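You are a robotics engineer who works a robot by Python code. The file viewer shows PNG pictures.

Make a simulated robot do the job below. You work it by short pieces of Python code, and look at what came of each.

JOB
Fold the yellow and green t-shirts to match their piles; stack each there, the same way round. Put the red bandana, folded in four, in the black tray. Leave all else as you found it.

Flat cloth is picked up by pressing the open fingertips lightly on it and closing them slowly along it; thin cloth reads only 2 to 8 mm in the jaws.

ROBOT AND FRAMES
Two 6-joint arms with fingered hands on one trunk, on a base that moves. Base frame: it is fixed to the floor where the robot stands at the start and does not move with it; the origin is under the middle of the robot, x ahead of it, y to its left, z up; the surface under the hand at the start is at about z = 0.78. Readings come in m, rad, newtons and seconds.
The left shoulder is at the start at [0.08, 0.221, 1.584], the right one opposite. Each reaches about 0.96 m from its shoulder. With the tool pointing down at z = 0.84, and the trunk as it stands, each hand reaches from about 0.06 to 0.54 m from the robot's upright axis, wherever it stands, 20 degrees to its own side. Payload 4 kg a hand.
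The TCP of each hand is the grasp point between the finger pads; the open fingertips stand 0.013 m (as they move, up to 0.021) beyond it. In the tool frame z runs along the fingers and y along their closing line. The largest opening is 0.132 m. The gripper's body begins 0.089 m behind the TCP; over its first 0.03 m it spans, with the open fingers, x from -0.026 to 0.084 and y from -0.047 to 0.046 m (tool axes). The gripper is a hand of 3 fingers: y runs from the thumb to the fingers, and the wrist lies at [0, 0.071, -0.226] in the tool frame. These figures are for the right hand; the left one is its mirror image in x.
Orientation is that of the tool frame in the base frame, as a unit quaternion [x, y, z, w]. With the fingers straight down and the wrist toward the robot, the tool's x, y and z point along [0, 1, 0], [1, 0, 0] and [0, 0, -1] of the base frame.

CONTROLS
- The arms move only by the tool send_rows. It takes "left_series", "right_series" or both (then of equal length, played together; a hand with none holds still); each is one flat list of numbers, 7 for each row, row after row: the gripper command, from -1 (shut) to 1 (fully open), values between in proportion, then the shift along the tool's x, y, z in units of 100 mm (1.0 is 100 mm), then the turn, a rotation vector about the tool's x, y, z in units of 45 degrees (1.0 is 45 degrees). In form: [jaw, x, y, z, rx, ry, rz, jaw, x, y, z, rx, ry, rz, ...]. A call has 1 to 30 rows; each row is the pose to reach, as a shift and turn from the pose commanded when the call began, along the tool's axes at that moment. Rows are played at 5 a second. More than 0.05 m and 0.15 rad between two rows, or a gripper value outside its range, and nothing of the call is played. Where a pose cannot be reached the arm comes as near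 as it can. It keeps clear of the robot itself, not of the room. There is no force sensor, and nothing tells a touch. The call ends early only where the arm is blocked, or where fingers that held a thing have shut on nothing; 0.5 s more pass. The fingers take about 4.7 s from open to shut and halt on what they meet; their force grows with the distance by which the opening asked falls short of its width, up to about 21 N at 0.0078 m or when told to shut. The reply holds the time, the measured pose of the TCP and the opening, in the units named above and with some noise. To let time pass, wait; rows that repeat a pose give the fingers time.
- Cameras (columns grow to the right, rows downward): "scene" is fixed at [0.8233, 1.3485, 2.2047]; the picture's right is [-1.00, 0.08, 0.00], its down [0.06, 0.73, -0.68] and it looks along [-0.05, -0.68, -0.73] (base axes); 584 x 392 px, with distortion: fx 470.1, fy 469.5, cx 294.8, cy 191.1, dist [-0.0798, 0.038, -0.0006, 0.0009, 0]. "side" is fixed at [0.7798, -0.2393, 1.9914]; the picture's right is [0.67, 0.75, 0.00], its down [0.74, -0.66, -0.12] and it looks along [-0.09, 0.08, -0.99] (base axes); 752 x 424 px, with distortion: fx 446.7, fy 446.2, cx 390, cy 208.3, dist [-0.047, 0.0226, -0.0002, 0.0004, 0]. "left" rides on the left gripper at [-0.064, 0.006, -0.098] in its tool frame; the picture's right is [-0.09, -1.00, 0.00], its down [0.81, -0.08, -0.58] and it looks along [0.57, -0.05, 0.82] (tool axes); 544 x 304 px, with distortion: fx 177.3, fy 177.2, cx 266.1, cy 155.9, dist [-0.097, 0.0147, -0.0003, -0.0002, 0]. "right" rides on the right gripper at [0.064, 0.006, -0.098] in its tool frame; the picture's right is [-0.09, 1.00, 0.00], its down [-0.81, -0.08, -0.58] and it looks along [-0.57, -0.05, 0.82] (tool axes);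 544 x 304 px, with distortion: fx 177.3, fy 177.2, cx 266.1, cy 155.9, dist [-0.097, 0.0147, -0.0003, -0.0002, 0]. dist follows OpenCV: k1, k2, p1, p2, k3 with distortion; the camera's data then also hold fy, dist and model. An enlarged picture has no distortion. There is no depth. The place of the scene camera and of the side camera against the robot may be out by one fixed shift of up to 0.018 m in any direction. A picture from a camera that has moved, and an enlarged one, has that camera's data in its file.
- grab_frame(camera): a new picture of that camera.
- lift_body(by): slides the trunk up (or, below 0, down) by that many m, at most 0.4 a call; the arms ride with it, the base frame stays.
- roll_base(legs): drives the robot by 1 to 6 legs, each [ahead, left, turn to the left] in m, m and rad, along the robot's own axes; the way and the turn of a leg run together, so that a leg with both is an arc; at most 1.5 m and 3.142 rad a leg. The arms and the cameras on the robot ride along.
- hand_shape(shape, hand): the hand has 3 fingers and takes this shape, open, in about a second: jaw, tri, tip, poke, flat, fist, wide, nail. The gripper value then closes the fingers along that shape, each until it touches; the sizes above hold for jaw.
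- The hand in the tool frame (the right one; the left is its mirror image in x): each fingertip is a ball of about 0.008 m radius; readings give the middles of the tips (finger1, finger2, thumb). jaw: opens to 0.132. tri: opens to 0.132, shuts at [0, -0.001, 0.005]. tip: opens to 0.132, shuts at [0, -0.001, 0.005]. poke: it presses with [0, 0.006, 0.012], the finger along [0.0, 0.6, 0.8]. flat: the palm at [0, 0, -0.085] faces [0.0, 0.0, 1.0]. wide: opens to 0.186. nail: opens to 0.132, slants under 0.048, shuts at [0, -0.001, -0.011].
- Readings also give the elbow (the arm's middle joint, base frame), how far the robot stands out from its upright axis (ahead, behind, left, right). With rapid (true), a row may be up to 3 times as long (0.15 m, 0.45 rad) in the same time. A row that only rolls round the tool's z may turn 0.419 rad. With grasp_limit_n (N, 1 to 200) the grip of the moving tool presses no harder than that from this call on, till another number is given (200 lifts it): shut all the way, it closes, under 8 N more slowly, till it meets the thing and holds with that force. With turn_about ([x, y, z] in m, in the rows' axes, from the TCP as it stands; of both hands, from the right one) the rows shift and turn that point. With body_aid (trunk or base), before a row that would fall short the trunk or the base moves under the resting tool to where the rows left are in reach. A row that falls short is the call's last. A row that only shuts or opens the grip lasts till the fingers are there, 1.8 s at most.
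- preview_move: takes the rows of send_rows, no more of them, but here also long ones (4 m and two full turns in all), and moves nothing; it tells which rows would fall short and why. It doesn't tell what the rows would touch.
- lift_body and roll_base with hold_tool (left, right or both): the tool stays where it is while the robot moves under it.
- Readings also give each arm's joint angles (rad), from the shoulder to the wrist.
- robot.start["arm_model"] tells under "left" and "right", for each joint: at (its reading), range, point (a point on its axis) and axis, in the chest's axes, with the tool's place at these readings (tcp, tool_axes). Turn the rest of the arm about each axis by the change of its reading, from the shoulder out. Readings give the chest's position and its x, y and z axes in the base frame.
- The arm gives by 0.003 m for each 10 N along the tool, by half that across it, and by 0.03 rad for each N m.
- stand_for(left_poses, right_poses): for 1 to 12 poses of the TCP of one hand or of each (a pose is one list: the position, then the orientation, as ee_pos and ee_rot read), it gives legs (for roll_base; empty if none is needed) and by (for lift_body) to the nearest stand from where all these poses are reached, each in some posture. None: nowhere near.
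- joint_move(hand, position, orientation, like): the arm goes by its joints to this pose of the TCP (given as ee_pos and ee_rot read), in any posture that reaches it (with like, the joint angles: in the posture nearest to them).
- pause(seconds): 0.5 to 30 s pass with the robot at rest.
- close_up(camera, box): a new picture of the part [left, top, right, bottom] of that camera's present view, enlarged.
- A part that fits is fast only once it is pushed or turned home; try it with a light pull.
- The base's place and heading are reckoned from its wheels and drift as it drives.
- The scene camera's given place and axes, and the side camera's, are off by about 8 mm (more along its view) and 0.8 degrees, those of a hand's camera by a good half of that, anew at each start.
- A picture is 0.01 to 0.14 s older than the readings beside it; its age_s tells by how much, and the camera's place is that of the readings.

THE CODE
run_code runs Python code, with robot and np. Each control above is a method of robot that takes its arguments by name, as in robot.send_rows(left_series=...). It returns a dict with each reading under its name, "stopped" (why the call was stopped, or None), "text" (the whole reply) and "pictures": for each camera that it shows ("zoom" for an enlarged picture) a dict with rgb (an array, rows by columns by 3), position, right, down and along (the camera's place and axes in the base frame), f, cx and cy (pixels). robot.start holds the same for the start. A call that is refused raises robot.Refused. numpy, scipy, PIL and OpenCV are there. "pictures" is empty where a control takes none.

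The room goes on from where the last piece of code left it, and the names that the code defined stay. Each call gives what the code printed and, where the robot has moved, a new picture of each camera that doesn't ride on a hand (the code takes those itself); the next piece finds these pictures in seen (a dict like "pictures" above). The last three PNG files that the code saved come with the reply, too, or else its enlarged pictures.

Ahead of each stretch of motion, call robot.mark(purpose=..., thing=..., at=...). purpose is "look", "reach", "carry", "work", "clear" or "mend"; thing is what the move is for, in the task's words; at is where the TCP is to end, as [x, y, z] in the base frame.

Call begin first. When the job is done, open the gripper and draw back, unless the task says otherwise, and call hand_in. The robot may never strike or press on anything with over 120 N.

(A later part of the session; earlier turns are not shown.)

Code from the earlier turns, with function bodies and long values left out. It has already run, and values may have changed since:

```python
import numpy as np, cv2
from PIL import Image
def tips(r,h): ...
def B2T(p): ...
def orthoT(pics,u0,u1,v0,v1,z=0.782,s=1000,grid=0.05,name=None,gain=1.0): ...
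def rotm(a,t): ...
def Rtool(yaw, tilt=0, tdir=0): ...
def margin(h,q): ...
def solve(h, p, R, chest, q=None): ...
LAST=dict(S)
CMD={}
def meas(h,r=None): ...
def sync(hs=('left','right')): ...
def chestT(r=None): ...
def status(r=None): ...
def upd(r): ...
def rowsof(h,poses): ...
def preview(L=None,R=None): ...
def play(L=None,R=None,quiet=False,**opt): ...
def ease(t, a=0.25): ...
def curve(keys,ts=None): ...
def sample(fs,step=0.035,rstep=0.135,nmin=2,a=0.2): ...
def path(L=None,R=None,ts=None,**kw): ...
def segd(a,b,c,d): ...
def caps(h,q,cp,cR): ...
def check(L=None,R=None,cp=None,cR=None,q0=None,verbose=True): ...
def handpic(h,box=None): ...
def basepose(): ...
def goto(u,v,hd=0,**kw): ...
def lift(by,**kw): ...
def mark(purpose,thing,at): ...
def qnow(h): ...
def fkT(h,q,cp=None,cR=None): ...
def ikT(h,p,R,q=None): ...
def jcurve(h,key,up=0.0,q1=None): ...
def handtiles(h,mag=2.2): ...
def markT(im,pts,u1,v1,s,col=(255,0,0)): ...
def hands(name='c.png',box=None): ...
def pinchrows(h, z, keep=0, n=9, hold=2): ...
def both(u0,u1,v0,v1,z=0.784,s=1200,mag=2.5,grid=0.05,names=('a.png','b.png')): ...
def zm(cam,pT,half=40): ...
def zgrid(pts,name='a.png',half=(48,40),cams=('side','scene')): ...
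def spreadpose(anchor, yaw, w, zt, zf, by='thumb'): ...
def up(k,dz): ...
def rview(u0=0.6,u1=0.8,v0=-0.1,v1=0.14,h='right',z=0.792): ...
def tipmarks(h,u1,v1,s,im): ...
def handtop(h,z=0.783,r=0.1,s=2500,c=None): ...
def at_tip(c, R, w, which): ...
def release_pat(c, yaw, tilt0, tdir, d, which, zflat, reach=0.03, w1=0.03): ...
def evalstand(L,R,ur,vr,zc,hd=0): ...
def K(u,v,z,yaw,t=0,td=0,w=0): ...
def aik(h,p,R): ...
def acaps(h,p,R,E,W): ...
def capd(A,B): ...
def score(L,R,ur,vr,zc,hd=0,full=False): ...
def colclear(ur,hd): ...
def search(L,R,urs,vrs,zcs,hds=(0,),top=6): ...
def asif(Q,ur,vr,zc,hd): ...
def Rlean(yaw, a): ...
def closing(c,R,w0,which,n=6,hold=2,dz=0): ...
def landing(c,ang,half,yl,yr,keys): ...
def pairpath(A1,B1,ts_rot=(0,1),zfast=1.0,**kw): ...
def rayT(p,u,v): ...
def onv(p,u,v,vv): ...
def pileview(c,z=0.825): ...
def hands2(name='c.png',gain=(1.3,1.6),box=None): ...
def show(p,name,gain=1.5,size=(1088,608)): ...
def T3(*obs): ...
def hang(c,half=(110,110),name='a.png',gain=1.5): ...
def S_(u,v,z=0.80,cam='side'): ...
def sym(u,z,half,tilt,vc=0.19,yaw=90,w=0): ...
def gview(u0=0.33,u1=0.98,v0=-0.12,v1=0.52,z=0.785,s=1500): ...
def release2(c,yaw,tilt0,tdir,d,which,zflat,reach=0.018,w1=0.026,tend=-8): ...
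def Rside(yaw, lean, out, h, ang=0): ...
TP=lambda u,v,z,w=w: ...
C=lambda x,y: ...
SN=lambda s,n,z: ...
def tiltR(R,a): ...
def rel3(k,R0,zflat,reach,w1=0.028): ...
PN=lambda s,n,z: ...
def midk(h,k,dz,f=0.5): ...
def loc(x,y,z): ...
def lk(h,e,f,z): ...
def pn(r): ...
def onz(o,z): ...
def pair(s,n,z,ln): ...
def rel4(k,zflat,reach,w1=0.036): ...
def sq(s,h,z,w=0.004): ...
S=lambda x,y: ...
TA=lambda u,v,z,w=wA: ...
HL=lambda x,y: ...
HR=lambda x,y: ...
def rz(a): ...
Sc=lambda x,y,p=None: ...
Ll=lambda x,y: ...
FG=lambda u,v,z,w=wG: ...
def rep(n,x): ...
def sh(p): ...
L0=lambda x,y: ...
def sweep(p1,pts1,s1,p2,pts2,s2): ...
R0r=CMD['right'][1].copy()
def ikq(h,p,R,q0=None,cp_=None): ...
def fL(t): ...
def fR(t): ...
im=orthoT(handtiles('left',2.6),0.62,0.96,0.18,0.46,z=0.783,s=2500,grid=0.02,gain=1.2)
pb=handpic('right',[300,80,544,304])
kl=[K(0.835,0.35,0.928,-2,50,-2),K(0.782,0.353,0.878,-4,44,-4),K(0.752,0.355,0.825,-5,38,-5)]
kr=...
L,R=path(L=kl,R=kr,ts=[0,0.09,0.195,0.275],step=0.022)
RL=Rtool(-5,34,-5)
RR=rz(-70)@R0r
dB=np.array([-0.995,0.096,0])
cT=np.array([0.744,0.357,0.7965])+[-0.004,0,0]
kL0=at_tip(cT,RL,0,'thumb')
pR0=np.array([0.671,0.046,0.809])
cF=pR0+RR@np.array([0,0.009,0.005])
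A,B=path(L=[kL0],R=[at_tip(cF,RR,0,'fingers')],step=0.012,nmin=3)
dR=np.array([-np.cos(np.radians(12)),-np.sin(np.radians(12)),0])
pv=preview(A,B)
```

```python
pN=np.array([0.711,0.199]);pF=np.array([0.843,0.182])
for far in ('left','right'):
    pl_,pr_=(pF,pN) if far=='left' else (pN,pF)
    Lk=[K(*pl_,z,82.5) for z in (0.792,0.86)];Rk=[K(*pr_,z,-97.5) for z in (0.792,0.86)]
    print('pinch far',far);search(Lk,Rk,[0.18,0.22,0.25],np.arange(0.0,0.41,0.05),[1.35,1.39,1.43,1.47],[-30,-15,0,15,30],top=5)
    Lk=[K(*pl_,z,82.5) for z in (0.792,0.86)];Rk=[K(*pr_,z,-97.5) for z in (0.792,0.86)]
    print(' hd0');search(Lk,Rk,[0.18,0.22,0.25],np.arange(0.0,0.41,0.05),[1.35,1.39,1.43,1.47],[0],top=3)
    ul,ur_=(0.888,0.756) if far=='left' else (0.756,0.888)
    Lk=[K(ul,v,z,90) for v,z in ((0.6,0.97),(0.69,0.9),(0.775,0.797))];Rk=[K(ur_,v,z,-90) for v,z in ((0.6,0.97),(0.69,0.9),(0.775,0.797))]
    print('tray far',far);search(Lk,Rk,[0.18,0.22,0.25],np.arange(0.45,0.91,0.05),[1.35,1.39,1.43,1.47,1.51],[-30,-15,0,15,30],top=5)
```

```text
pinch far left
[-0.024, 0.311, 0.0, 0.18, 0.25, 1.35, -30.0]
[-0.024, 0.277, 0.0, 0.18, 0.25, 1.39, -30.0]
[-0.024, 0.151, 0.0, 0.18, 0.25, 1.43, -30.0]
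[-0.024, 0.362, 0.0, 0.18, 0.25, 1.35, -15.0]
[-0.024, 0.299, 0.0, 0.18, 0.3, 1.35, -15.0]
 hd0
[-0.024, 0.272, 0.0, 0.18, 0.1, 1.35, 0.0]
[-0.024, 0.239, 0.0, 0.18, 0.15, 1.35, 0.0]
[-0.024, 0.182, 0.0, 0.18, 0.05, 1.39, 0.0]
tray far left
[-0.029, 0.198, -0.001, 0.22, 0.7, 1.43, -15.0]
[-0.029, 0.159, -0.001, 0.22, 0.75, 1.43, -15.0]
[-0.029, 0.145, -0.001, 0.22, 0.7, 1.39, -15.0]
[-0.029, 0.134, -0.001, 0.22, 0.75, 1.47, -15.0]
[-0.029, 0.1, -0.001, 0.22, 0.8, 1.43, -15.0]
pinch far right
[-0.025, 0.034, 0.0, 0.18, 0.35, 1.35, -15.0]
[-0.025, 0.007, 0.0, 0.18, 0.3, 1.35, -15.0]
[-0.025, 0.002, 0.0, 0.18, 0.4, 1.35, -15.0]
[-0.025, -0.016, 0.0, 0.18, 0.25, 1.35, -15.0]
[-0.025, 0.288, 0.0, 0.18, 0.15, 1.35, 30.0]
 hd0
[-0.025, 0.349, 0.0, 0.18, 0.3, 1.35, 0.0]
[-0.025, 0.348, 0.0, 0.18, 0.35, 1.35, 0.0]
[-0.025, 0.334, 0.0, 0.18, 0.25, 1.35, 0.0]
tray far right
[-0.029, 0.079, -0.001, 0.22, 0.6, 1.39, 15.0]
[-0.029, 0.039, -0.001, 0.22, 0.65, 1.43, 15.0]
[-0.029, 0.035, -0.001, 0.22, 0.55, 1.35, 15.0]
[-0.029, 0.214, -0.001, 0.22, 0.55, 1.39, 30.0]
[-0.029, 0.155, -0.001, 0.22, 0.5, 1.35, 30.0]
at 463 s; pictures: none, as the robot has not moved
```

```python
def pairNF(m,ang,z,half=0.069,yl=0,yr=-15,ln=4,lf=0,w=0,tl=0,tr=0):
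    # m: middle (u,v); ang: direction near->far ; tl,tr: lean along closing line (+: fingertips toward +v)
    d=np.array([np.cos(np.radians(ang)),np.sin(np.radians(ang))])
    A=np.r_[np.array(m)+half*d,z];B=np.r_[np.array(m)-half*d,z]
    RA=rotm(np.r_[d,0],np.radians(tl))@Rtool(ang+90+yl,lf,ang);RB=rotm(np.r_[d,0],np.radians(tr))@Rtool(ang-90+yr,ln,ang)
    return (A,RA,w),(B,RB,w)
print([ (ur,hd,round(colclear(ur,hd),3)) for ur in (0.2,0.22,0.24) for hd in (0,-15)])
mP=(0.776,0.19)
for yr,ln in ((-15,4),(-25,4),(-15,7)):
    P=[pairNF(mP,-7.5,z,yr=yr,ln=ln) for z in (0.792,0.88)]
    print('pinch',yr,ln);r=search([p[0] for p in P],[p[1] for p in P],[0.2,0.22],[0.1,0.14,0.185,0.23,0.27],[1.39,1.42,1.45],[0,-8,-15],top=0)
    r.sort(key=lambda x:-x[1]);print([np.round(x,3).tolist()[1:] for x in r[:4]]);print([np.round(x,3).tolist()[1:] for x in r if x[6]==0][:3])
P=[pairNF((0.822,v),0,z) for v,z in ((0.58,0.99),(0.69,0.9),(0.775,0.797))]
r=search([p[0] for p in P],[p[1] for p in P],[0.2,0.22,0.235],np.arange(0.5,0.86,0.05),[1.39,1.42,1.45,1.48],[0,-8,-15],top=0)
r.sort(key=lambda x:-x[1]);print([np.round(x,3).tolist()[1:] for x in r[:4]]);print([np.round(x,3).tolist()[1:] for x in r if x[6]==0][:3])
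```

```text
[(0.2, 0, np.float64(0.16)), (0.2, -15, np.float64(0.124)), (0.22, 0, np.float64(0.14)), (0.22, -15, np.float64(0.104)), (0.24, 0, np.float64(0.12)), (0.24, -15, np.float64(0.084))]
pinch -15 4
[[0.377, 0.014, 0.22, 0.185, 1.42, -15.0], [0.349, 0.017, 0.22, 0.23, 1.42, -15.0], [0.348, 0.017, 0.2, 0.23, 1.39, -15.0], [0.346, 0.011, 0.22, 0.14, 1.45, -15.0]]
[[0.303, -0.002, 0.22, 0.1, 1.39, 0.0], [0.275, 0.008, 0.22, 0.14, 1.39, 0.0], [0.25, 0.002, 0.2, 0.1, 1.39, 0.0]]
pinch -25 4
[[0.364, 0.014, 0.22, 0.185, 1.42, -15.0], [0.346, 0.01, 0.22, 0.14, 1.45, -15.0], [0.342, 0.004, 0.2, 0.14, 1.42, -15.0], [0.342, 0.008, 0.2, 0.185, 1.39, -15.0]]
[[0.267, -0.002, 0.22, 0.1, 1.39, 0.0], [0.265, 0.008, 0.22, 0.14, 1.39, 0.0], [0.25, 0.001, 0.2, 0.1, 1.39, 0.0]]
pinch -15 7
[[0.361, 0.015, 0.22, 0.185, 1.42, -15.0], [0.346, 0.011, 0.22, 0.14, 1.45, -15.0], [0.342, 0.005, 0.2, 0.14, 1.42, -15.0], [0.342, 0.009, 0.2, 0.185, 1.39, -15.0]]
[[0.299, -0.001, 0.22, 0.1, 1.39, 0.0], [0.262, 0.009, 0.22, 0.14, 1.39, 0.0], [0.25, 0.003, 0.2, 0.1, 1.39, 0.0]]
[[0.3, 0.017, 0.22, 0.7, 1.42, -15.0], [0.298, 0.017, 0.235, 0.7, 1.45, -15.0], [0.291, 0.01, 0.22, 0.65, 1.39, -15.0], [0.285, 0.015, 0.235, 0.65, 1.42, -15.0]]
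[[0.209, -0.0, 0.235, 0.55, 1.39, 0.0], [0.203, 0.014, 0.22, 0.6, 1.39, 0.0], [0.202, -0.011, 0.235, 0.5, 1.39, 0.0]]
at 463 s; pictures: none, as the robot has not moved
```

```python
mP=np.array([0.777,0.191])
kA,kB=pairNF(mP,-7.5,0.84,w=0.038)
mark('reach','red bandana',kA[0])
goto(0.22,0.205,-15)
for h in ('left','right'): CMD[h][2]=0.026
dz=chestT()[0][2]-1.42;print(dz)
fs=[jcurve('left',up(kA,dz)),jcurve('right',up(kB,dz))]
L,R=sample(fs,step=0.04,rstep=0.14)
cR_=chestT()[1]
check(L,R);pv=preview(L,R);print(pv)
print([round(x[0][2],3) for x in L],[round(x[0][2],3) for x in R])
```

```text
base [ 0.2191  0.2115 -0.2606]
t=464.9 stopped: None chest [0.218 0.208 1.575] hd -14.9
  left [0.7148 0.259  0.8816] err [0. 0. 0.] rot 0.000 w 0.0274 tips [[-0.0122, 0.0215, 0.0047], [0.0119, 0.0212, 0.0046], [-0.0004, -0.021, 0.004]] q [-0.12, -0.13, 1.55, 0.0, -1.52, 0.04]
  right [ 0.5992 -0.0514  0.8992] err [0. 0. 0.] rot 0.000 w 0.0267 tips [[0.0122, 0.0212, 0.0054], [-0.0122, 0.0205, 0.0046], [0.0004, -0.0219, 0.0046]] q [-0.0, -0.4, 1.39, 2.42, -0.68, 0.31]
0.15529999999999977
n 18 {'left': 'err 0.0002 marg 0.49@(0, 4) dq 0.12', 'right': 'err 0.0002 marg 0.47@(0, 3) dq 0.13'} arms 0.013 zmin 0.933 umax 0.934
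every row is in reach
left fingertips at the last pose, as now bent (base frame): [[0.882, 0.018, 0.991], [0.86, 0.026, 0.991], [0.857, -0.019, 0.992]]
right fingertips at the last pose, as now bent (base frame): [[0.732, 0.024, 0.991], [0.713, 0.038, 0.989], [0.747, 0.066, 0.992]]
[np.float64(0.882), np.float64(0.884), np.float64(0.888), np.float64(0.893), np.float64(0.898), np.float64(0.904), np.float64(0.909), np.float64(0.916), np.float64(0.922), np.float64(0.929), np.float64(0.937), np.float64(0.946), np.float64(0.955), np.float64(0.966), np.float64(0.978), np.float64(0.987), np.float64(0.993), np.float64(0.995)] [np.float64(0.901), np.float64(0.906), np.float64(0.915), np.float64(0.924), np.float64(0.932), np.float64(0.938), np.float64(0.942), np.float64(0.944), np.float64(0.946), np.float64(0.947), np.float64(0.95), np.float64(0.953), np.float64(0.959), np.float64(0.967), np.float64(0.977), np.float64(0.987), np.float64(0.993), np.float64(0.995)]
at 465 s; pictures: scene, side
```

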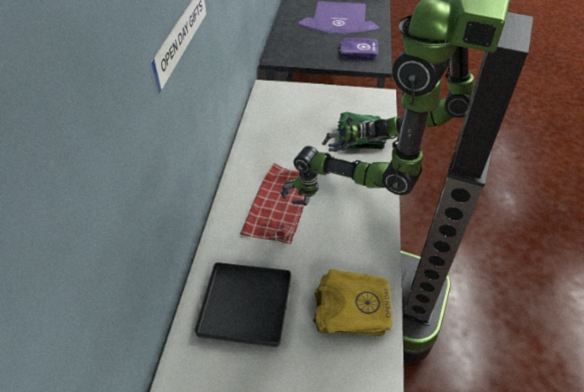

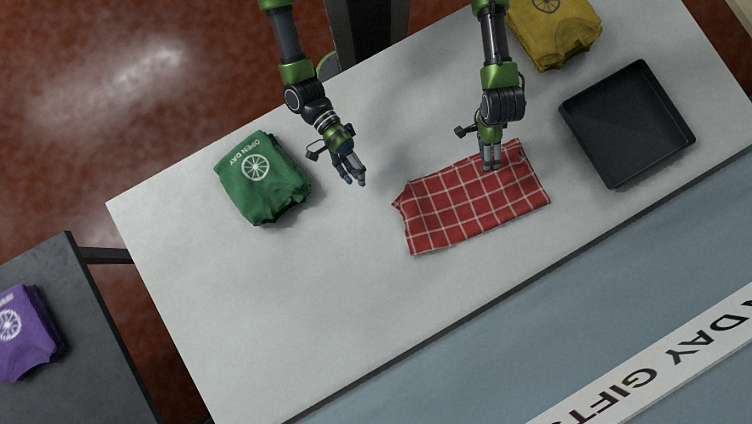

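```python
if play(L,R):
    lift(-dz)
    for h in ('left','right'): CMD[h][2]=0.038
    Image.fromarray(np.asarray(handtop('left',z=0.785,r=0.12,s=3000))).save('a.png')
    Image.fromarray(np.asarray(handtop('right',z=0.785,r=0.12,s=3000))).save('b.png')
    a,b=hands2()
```

```text
t=469.6 stopped: None chest [0.219 0.208 1.575] hd -14.9
  left [0.8448 0.1816 0.9953] err [-0.6 -0.4  0. ] rot 0.003 w 0.0374 tips [[-0.0123, 0.0266, 0.0051], [0.0124, 0.0271, 0.0062], [0.0, -0.0272, 0.004]] q [-0.02, 0.39, 1.23, 0.69, -1.5, 1.72]
  right [0.7084 0.2002 0.9952] err [-0.2  0.1 -0.1] rot 0.004 w 0.0376 tips [[0.0115, 0.0271, 0.0049], [-0.0116, 0.0273, 0.0062], [0.0, -0.0276, 0.0044]] q [-0.63, 0.2, 1.49, 0.5, -1.16, 2.23]
t=472.0 stopped: None chest [0.219 0.208 1.42 ] hd -14.9
  left [0.8446 0.182  0.8406] err [0. 0. 0.] rot 0.000 w 0.0374 tips [[-0.0123, 0.0266, 0.0051], [0.0124, 0.0271, 0.0062], [0.0, -0.0272, 0.004]] q [-0.02, 0.39, 1.23, 0.69, -1.5, 1.72]
  right [0.7083 0.1996 0.8405] err [0. 0. 0.] rot 0.000 w 0.0376 tips [[0.0115, 0.0271, 0.0049], [-0.0116, 0.0273, 0.0062], [0.0, -0.0276, 0.0044]] q [-0.63, 0.2, 1.49, 0.5, -1.16, 2.22]
at 472 s; pictures: scene, side, a.png, b.png, c.png
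```

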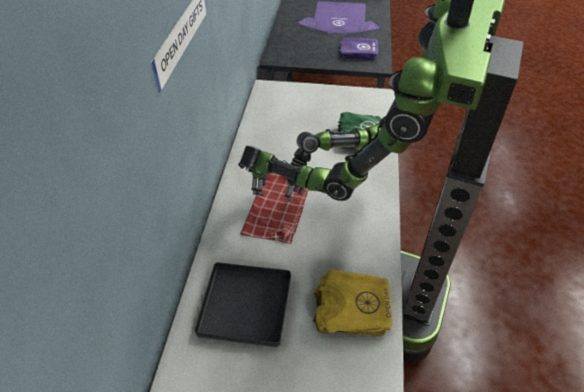

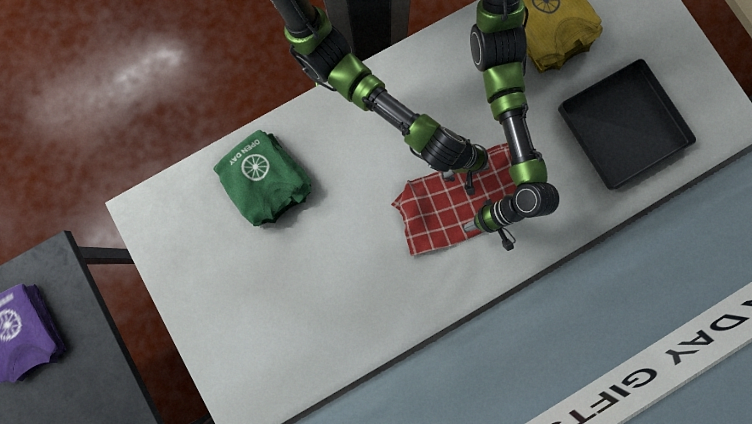

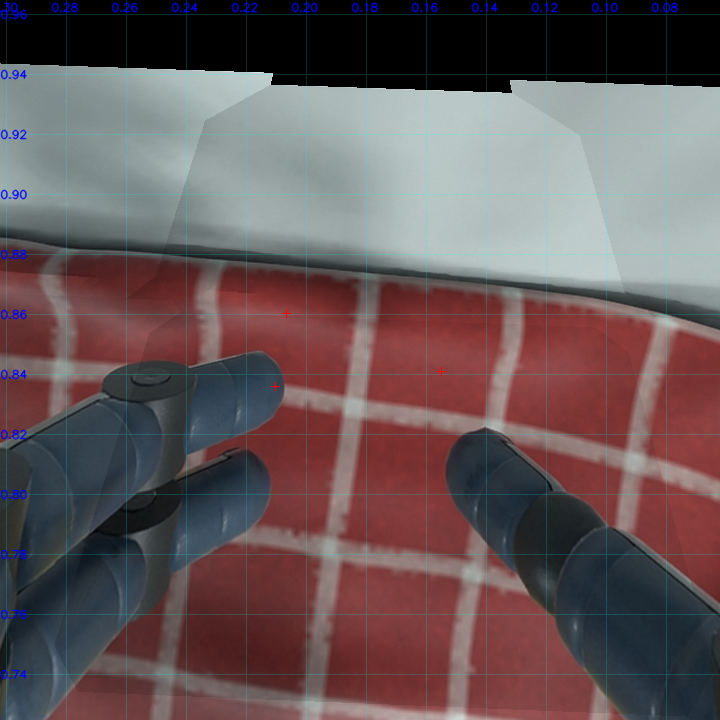

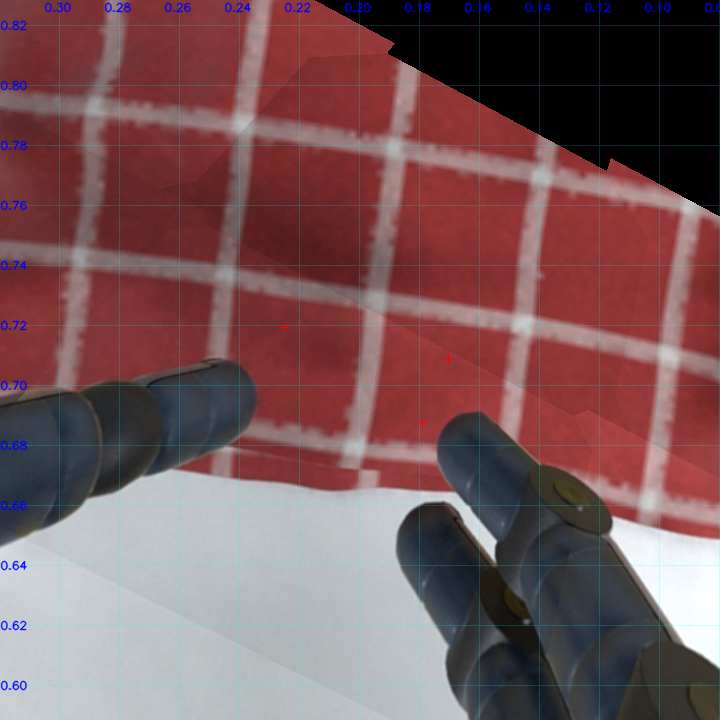

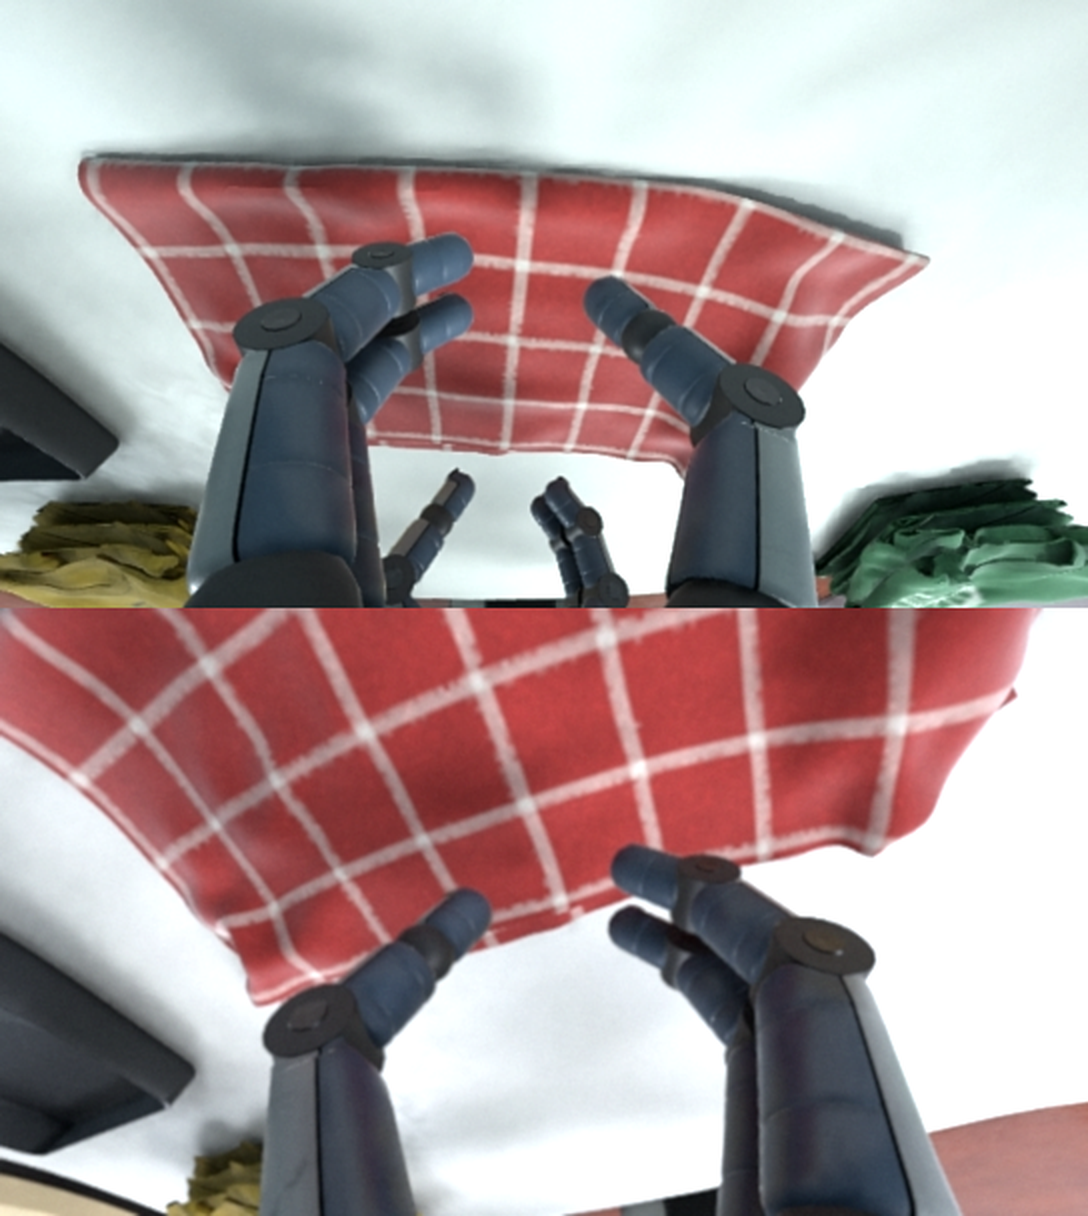

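```python
RA,RB=kA[1],kB[1]
pA=np.array([0.8455,0.179,0.7935]);pB=np.array([0.704,0.1925,0.7935])
mark('reach','red bandana',pA)
L,R=path(L=[(pA+[0,0,0.012],RA,0.038),(pA,RA,0.038)],R=[(pB+[0,0,0.012],RB,0.038),(pB,RB,0.038)],ts=[0,0.6,1],step=0.012)
play(L,R)
print([[round(float(B2T(x)[2]),4) for x in tips(LAST,h)] for h in ('left','right')])
a,b=hands2()
```

```text
t=473.7 stopped: None chest [0.217 0.208 1.421] hd -14.9
  left [0.8449 0.1787 0.7951] err [-0.6 -0.3  1.6] rot 0.002 w 0.0377 tips [[-0.0123, 0.0266, 0.0051], [0.0123, 0.0266, 0.005], [0.0, -0.0272, 0.004]] q [-0.03, 0.42, 1.05, 0.7, -1.39, 1.63]
  right [0.7033 0.1925 0.7962] err [-0.7  0.   2.7] rot 0.008 w 0.0381 tips [[0.0115, 0.0271, 0.0049], [-0.0124, 0.0274, 0.0049], [0.0, -0.0276, 0.0044]] q [-0.61, 0.2, 1.37, 0.54, -1.07, 2.15]
[[0.79, 0.7901, 0.7911], [0.7916, 0.7902, 0.7922]]
at 474 s; pictures: scene, side, c.png
```

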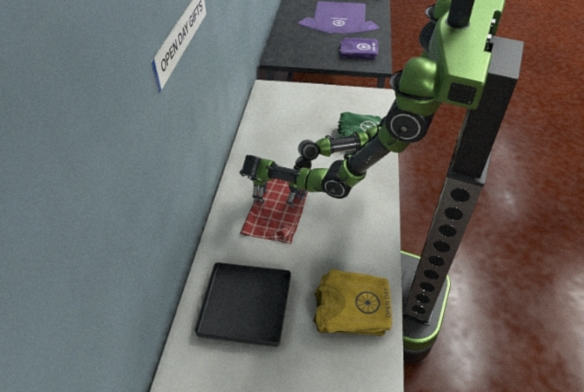

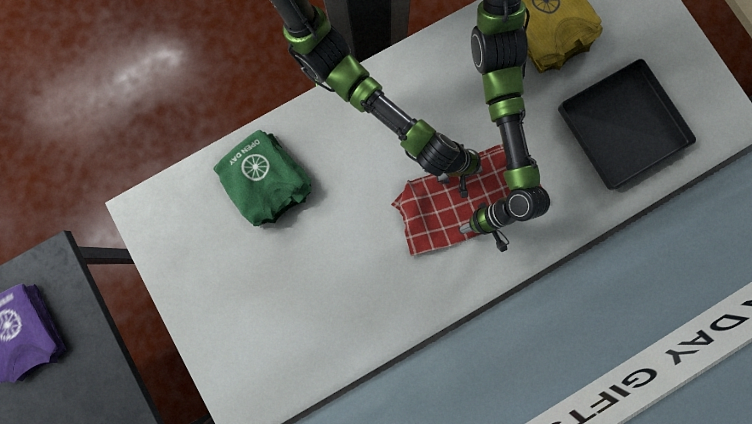

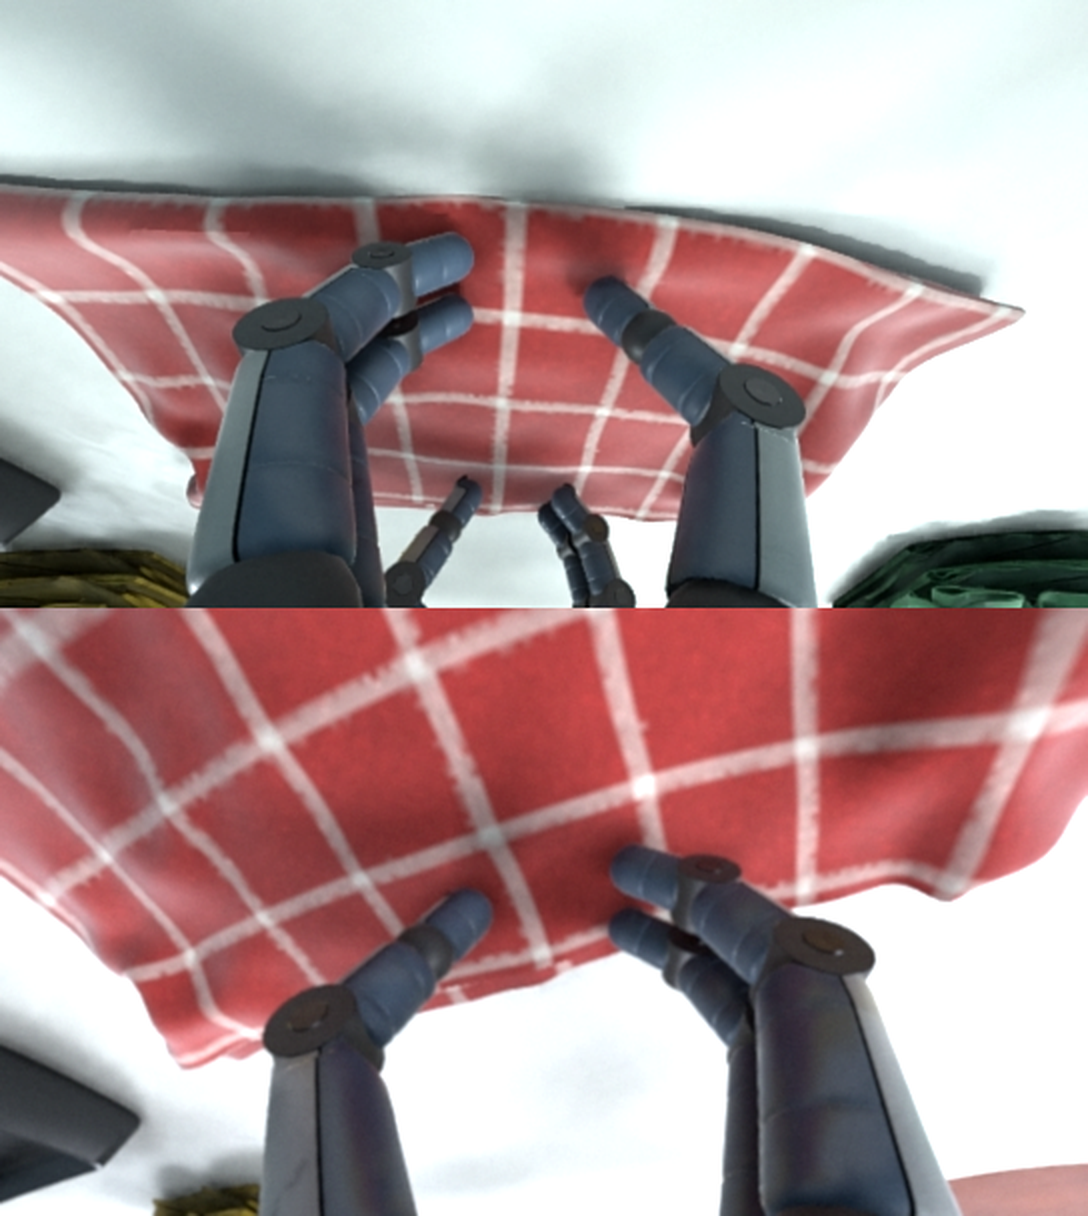

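```python
def thumbdown(R,deg):
    R1=R@rotm(np.array([1.,0,0]),np.radians(deg));R2=R@rotm(np.array([1.,0,0]),np.radians(-deg))
    return R1 if (R1@[0,-1,0])[2]<(R2@[0,-1,0])[2] else R2
RA2=thumbdown(RA,1.0);RB2=thumbdown(RB,1.6)
n=10
L=[(pA+[0,0,-0.0005],RA2,0.038)]+[(pA+[0,0,-0.0005-0.001*i/n],RA2,0.038*(1-i/n)) for i in range(1,n+1)]
R=[(pB,RB2,0.038)]+[(pB+[0,0,-0.0007*i/n],RB2,0.038*(1-i/n)) for i in range(1,n+1)]
L+=[L[-1]]*2;R+=[R[-1]]*2
mark('reach','red bandana',pA)
play(L,R)
a,b=hands2()
zs=hang((0.78,0.19,0.8),half=(70,70),name='a.png',gain=1.5)
```

```text
t=477.3 stopped: None chest [0.218 0.208 1.42 ] hd -14.9
  left [0.8448 0.1782 0.7934] err [-0.7 -0.8  1.4] rot 0.004 w 0.0078 tips [[-0.0128, 0.0086, 0.0043], [0.0117, 0.0083, 0.0029], [-0.0006, -0.0046, -0.0002]] q [-0.04, 0.43, 1.04, 0.68, -1.38, 1.64]
  right [0.7035 0.1922 0.794 ] err [-0.5 -0.3  1.2] rot 0.006 w 0.0094 tips [[0.012, 0.0069, 0.003], [-0.0124, 0.0096, 0.0034], [0.0007, -0.0065, 0.0008]] q [-0.62, 0.21, 1.35, 0.5, -1.08, 2.17]
at 477 s; pictures: scene, side, c.png, a.png
```

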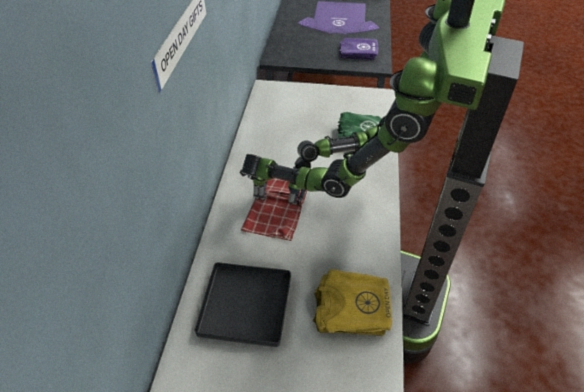

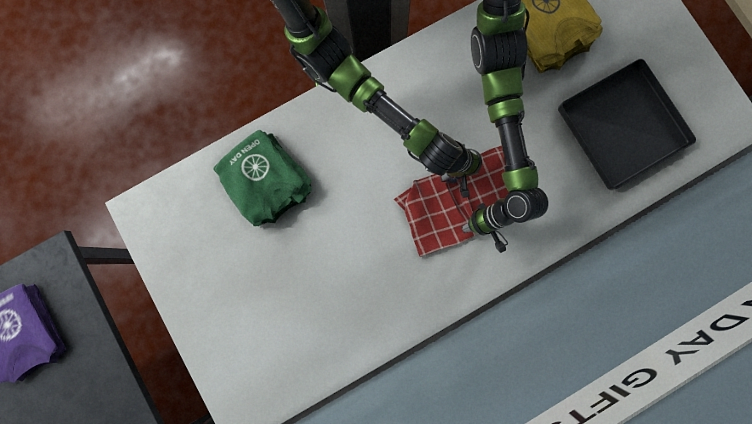

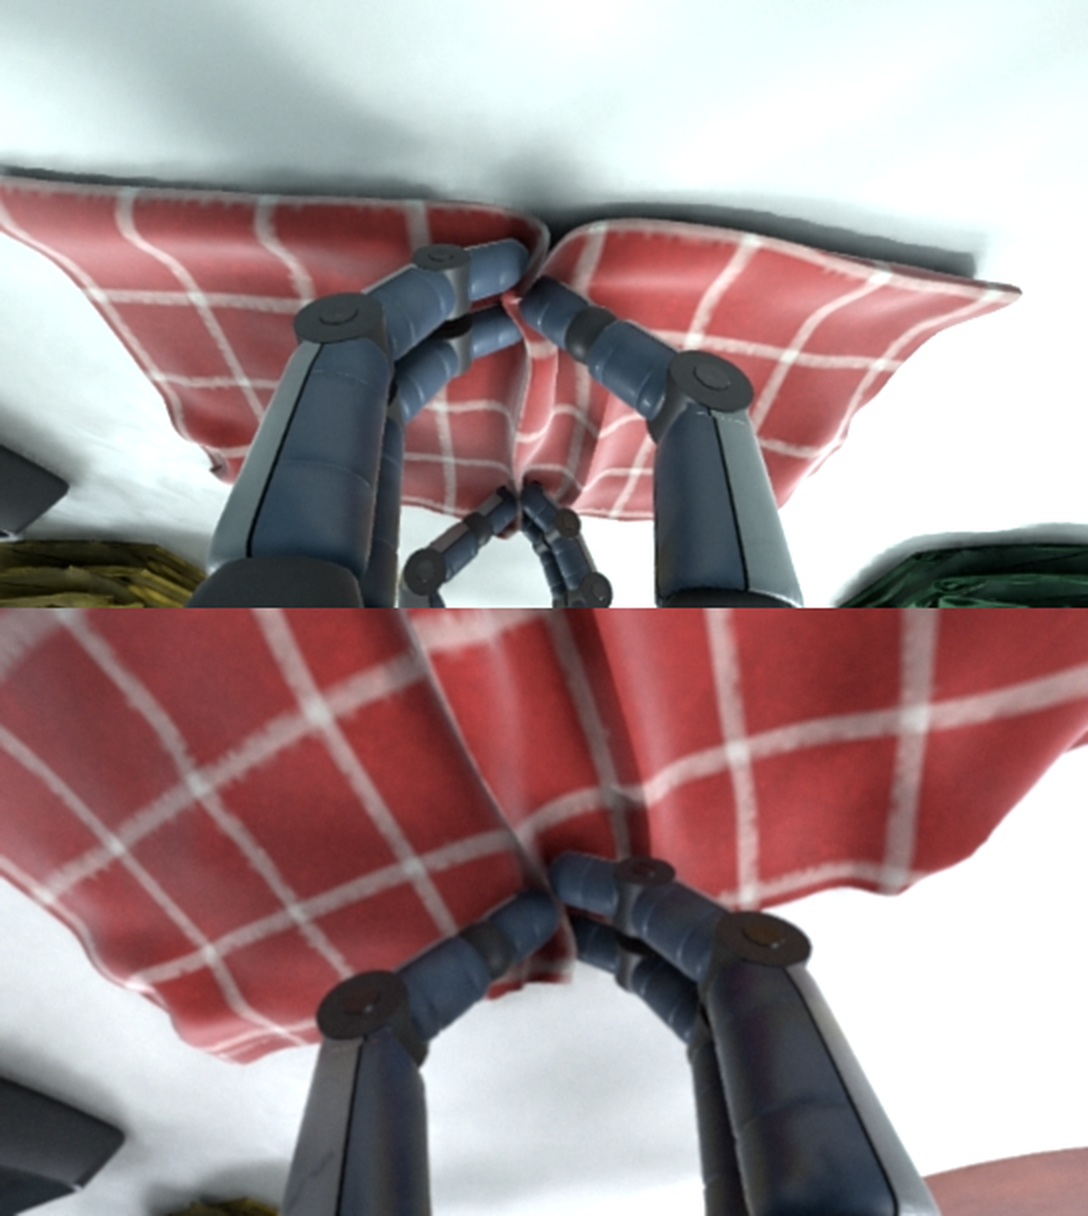

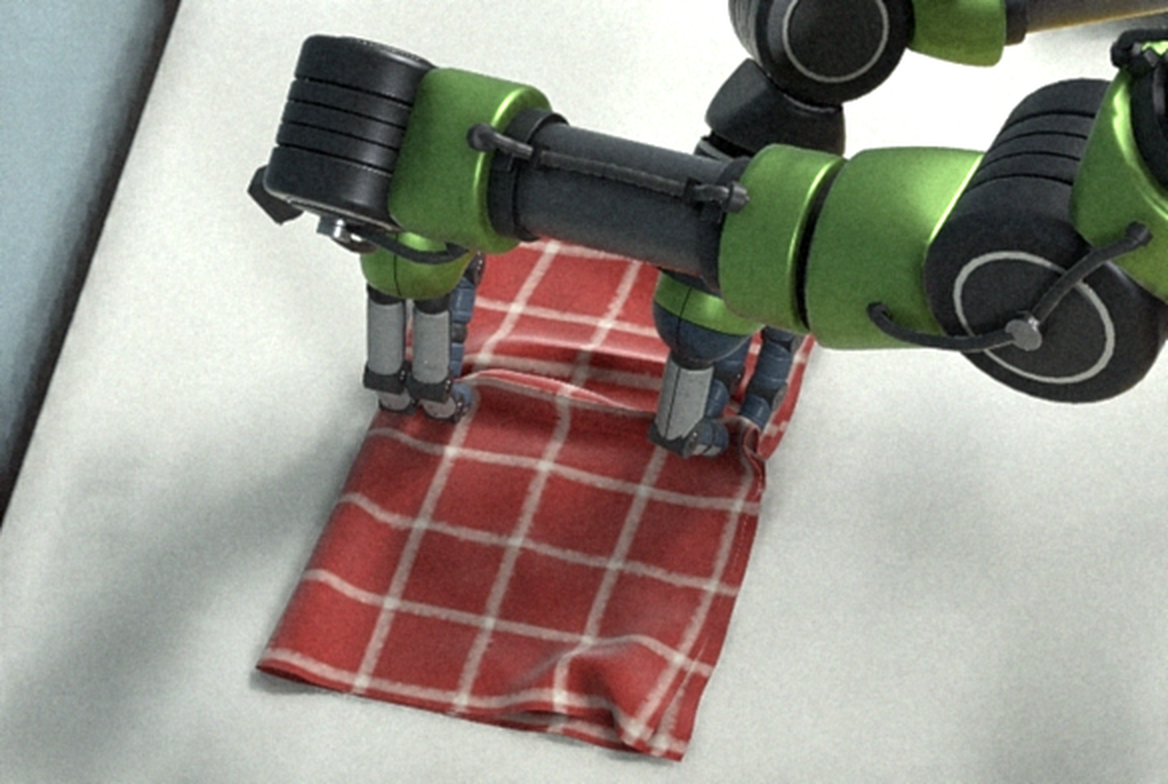

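```python
a0,b0=tuple(CMD['left']),tuple(CMD['right'])
L,R=path(L=[up(a0,0.07)],R=[up(b0,0.07)],step=0.012)
mark('work','red bandana',L[-1][0]+[0,0,0.15])
play(L,R)
a,b=hands2()
zs=hang((0.78,0.19,0.82),half=(70,70),name='a.png',gain=1.5)
zd=zm('side',(0.76,0.17,0.82),75);show(zd,'b.png',1.6,(1128,636))
```

```text
t=479.3 stopped: None chest [0.219 0.208 1.42 ] hd -14.9
  left [0.8452 0.1788 0.8613] err [-0.3 -0.2 -0.7] rot 0.006 w 0.0078 tips [[-0.0128, 0.0086, 0.0043], [0.0115, 0.007, 0.0029], [-0.0006, -0.0046, -0.0002]] q [-0.04, 0.4, 1.28, 0.67, -1.55, 1.77]
  right [0.7037 0.1924 0.8622] err [-0.3 -0.1 -0.6] rot 0.006 w 0.0088 tips [[0.012, 0.0069, 0.003], [-0.0124, 0.0096, 0.0034], [0.0006, -0.0064, 0.0002]] q [-0.63, 0.21, 1.56, 0.46, -1.25, 2.27]
at 479 s; pictures: scene, side, c.png, a.png, b.png
```

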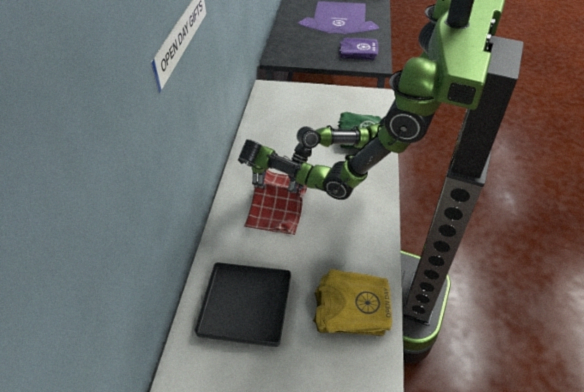

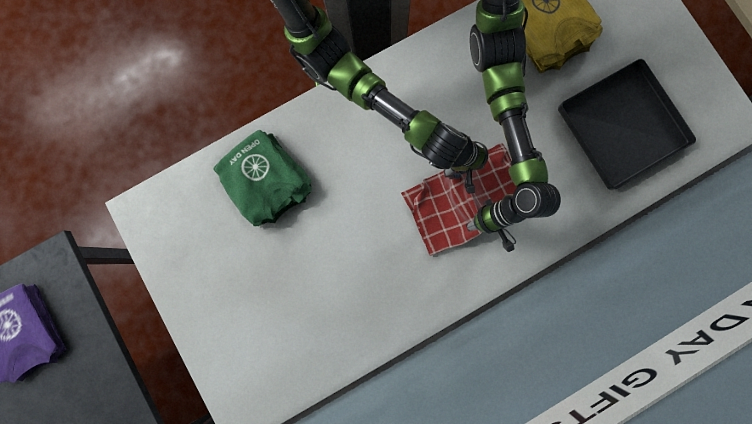

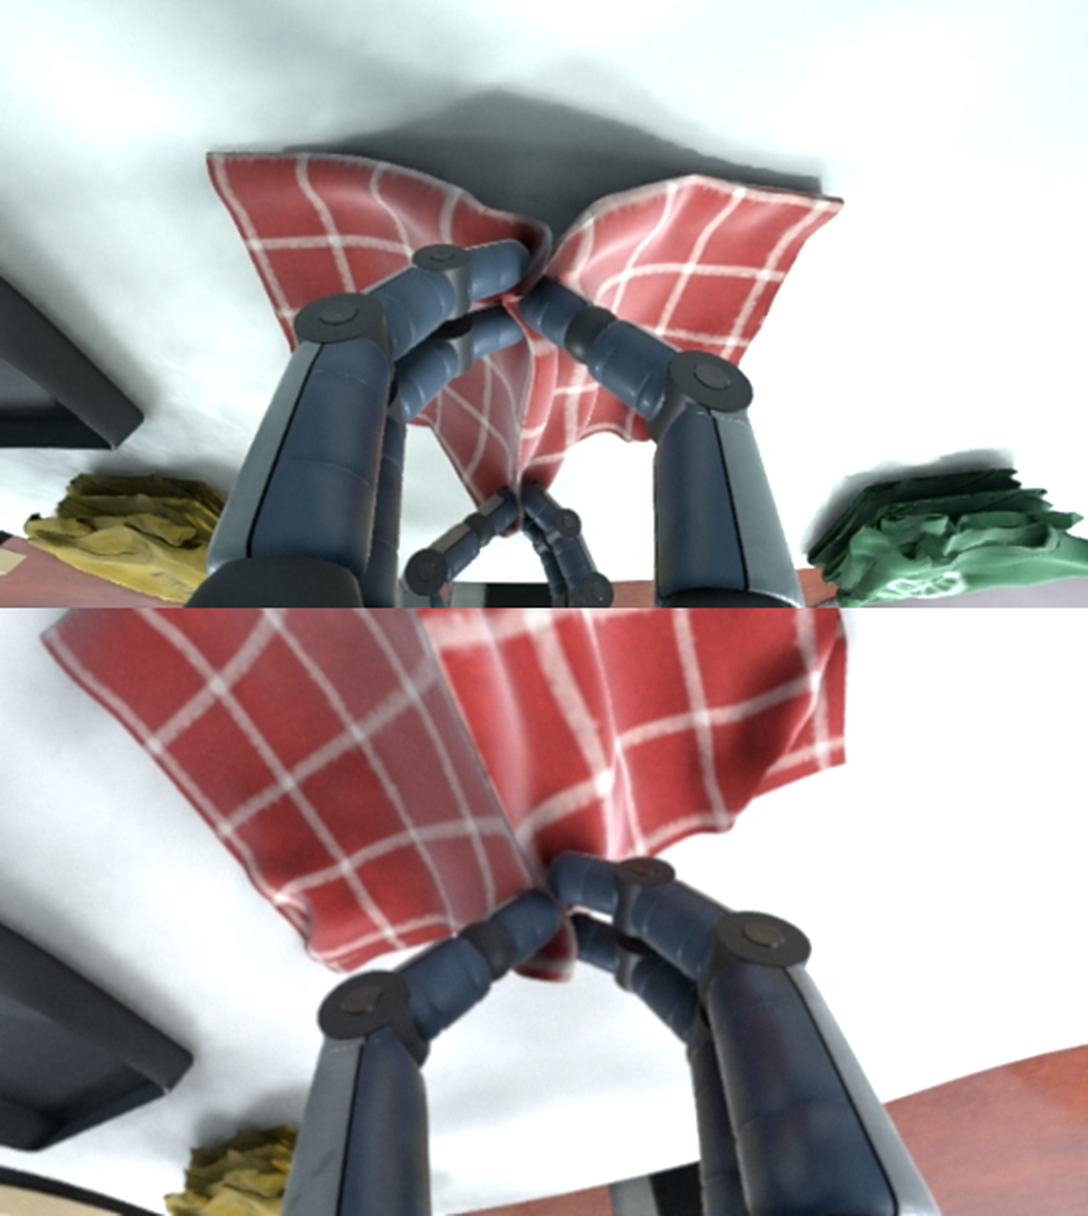

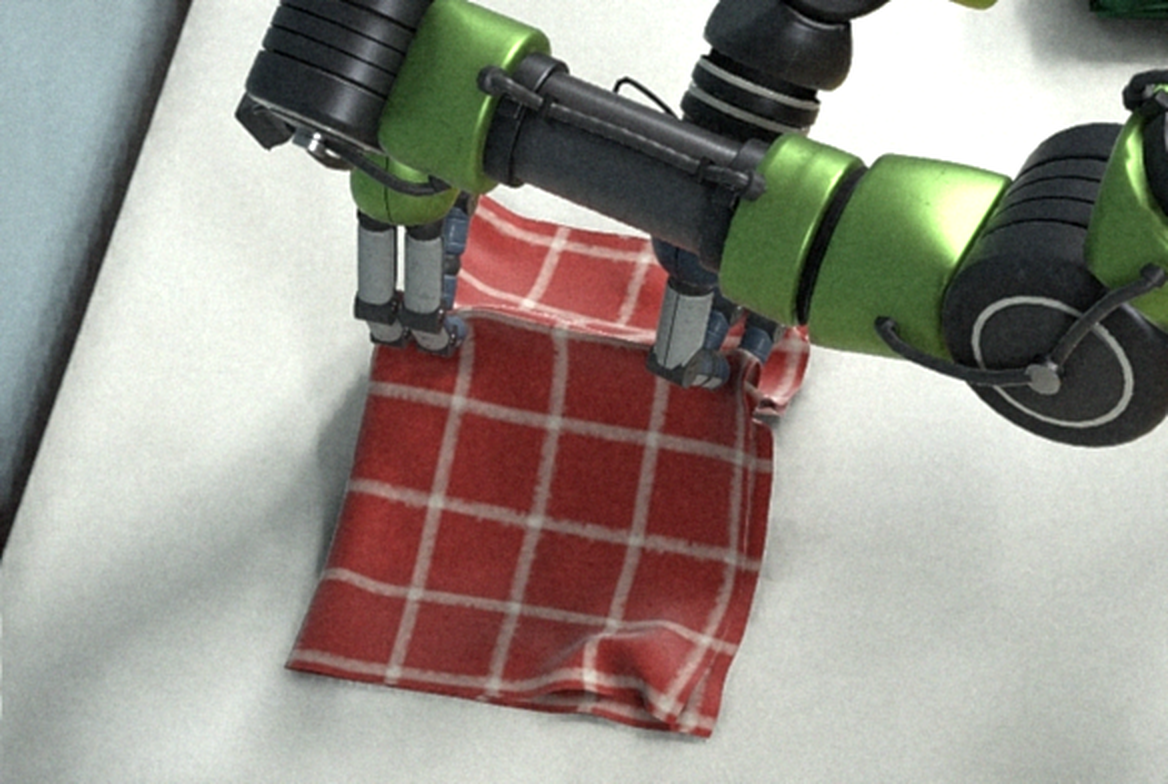

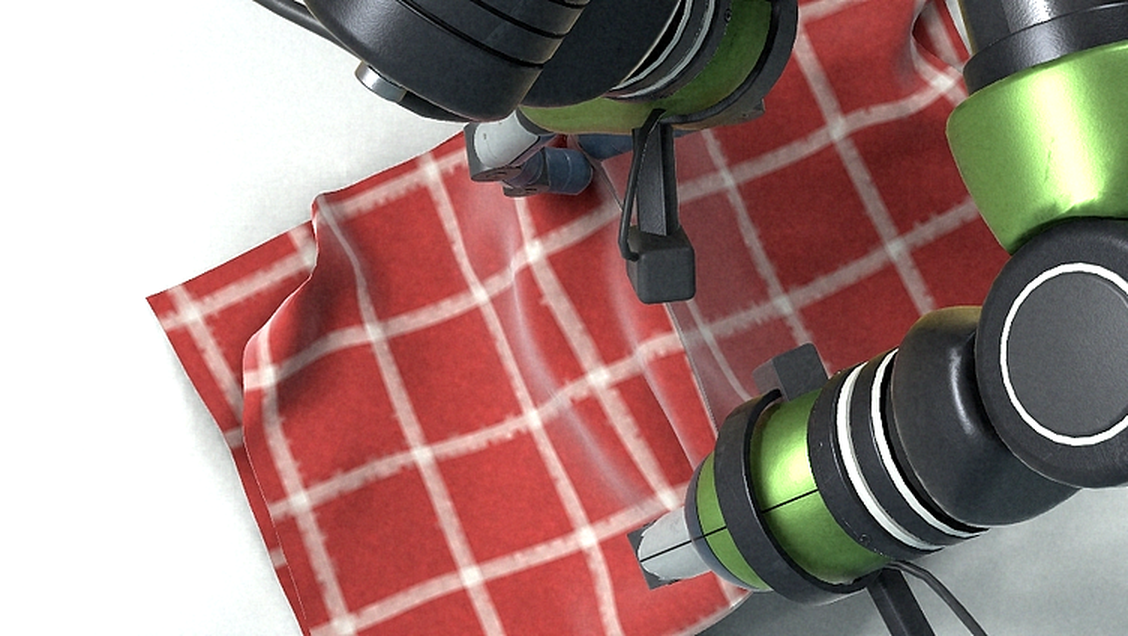

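```python
mark('work','red bandana',CMD['left'][0]+[0,0,0.15])
lift(0.15)
for h in ('left','right'): CMD[h][2]=0.0
a,b=hands2()
zs=hang((0.78,0.19,0.9),half=(70,70),name='a.png',gain=1.7)
zd=zm('side',(0.76,0.17,0.9),75);show(zd,'b.png',1.7,(1128,636))
```

```text
t=481.8 stopped: None chest [0.219 0.208 1.569] hd -14.9
  left [0.8459 0.1787 1.0114] err [0. 0. 0.] rot 0.000 w 0.0078 tips [[-0.0128, 0.0086, 0.0043], [0.0115, 0.007, 0.0029], [-0.0006, -0.0046, -0.0002]] q [-0.04, 0.4, 1.28, 0.67, -1.55, 1.78]
  right [0.7044 0.193  1.0115] err [0. 0. 0.] rot 0.000 w 0.0087 tips [[0.012, 0.0069, 0.003], [-0.0124, 0.0096, 0.0034], [0.0006, -0.0064, 0.0002]] q [-0.63, 0.21, 1.56, 0.46, -1.25, 2.27]
at 483 s; pictures: scene, side, c.png, a.png, b.png
```

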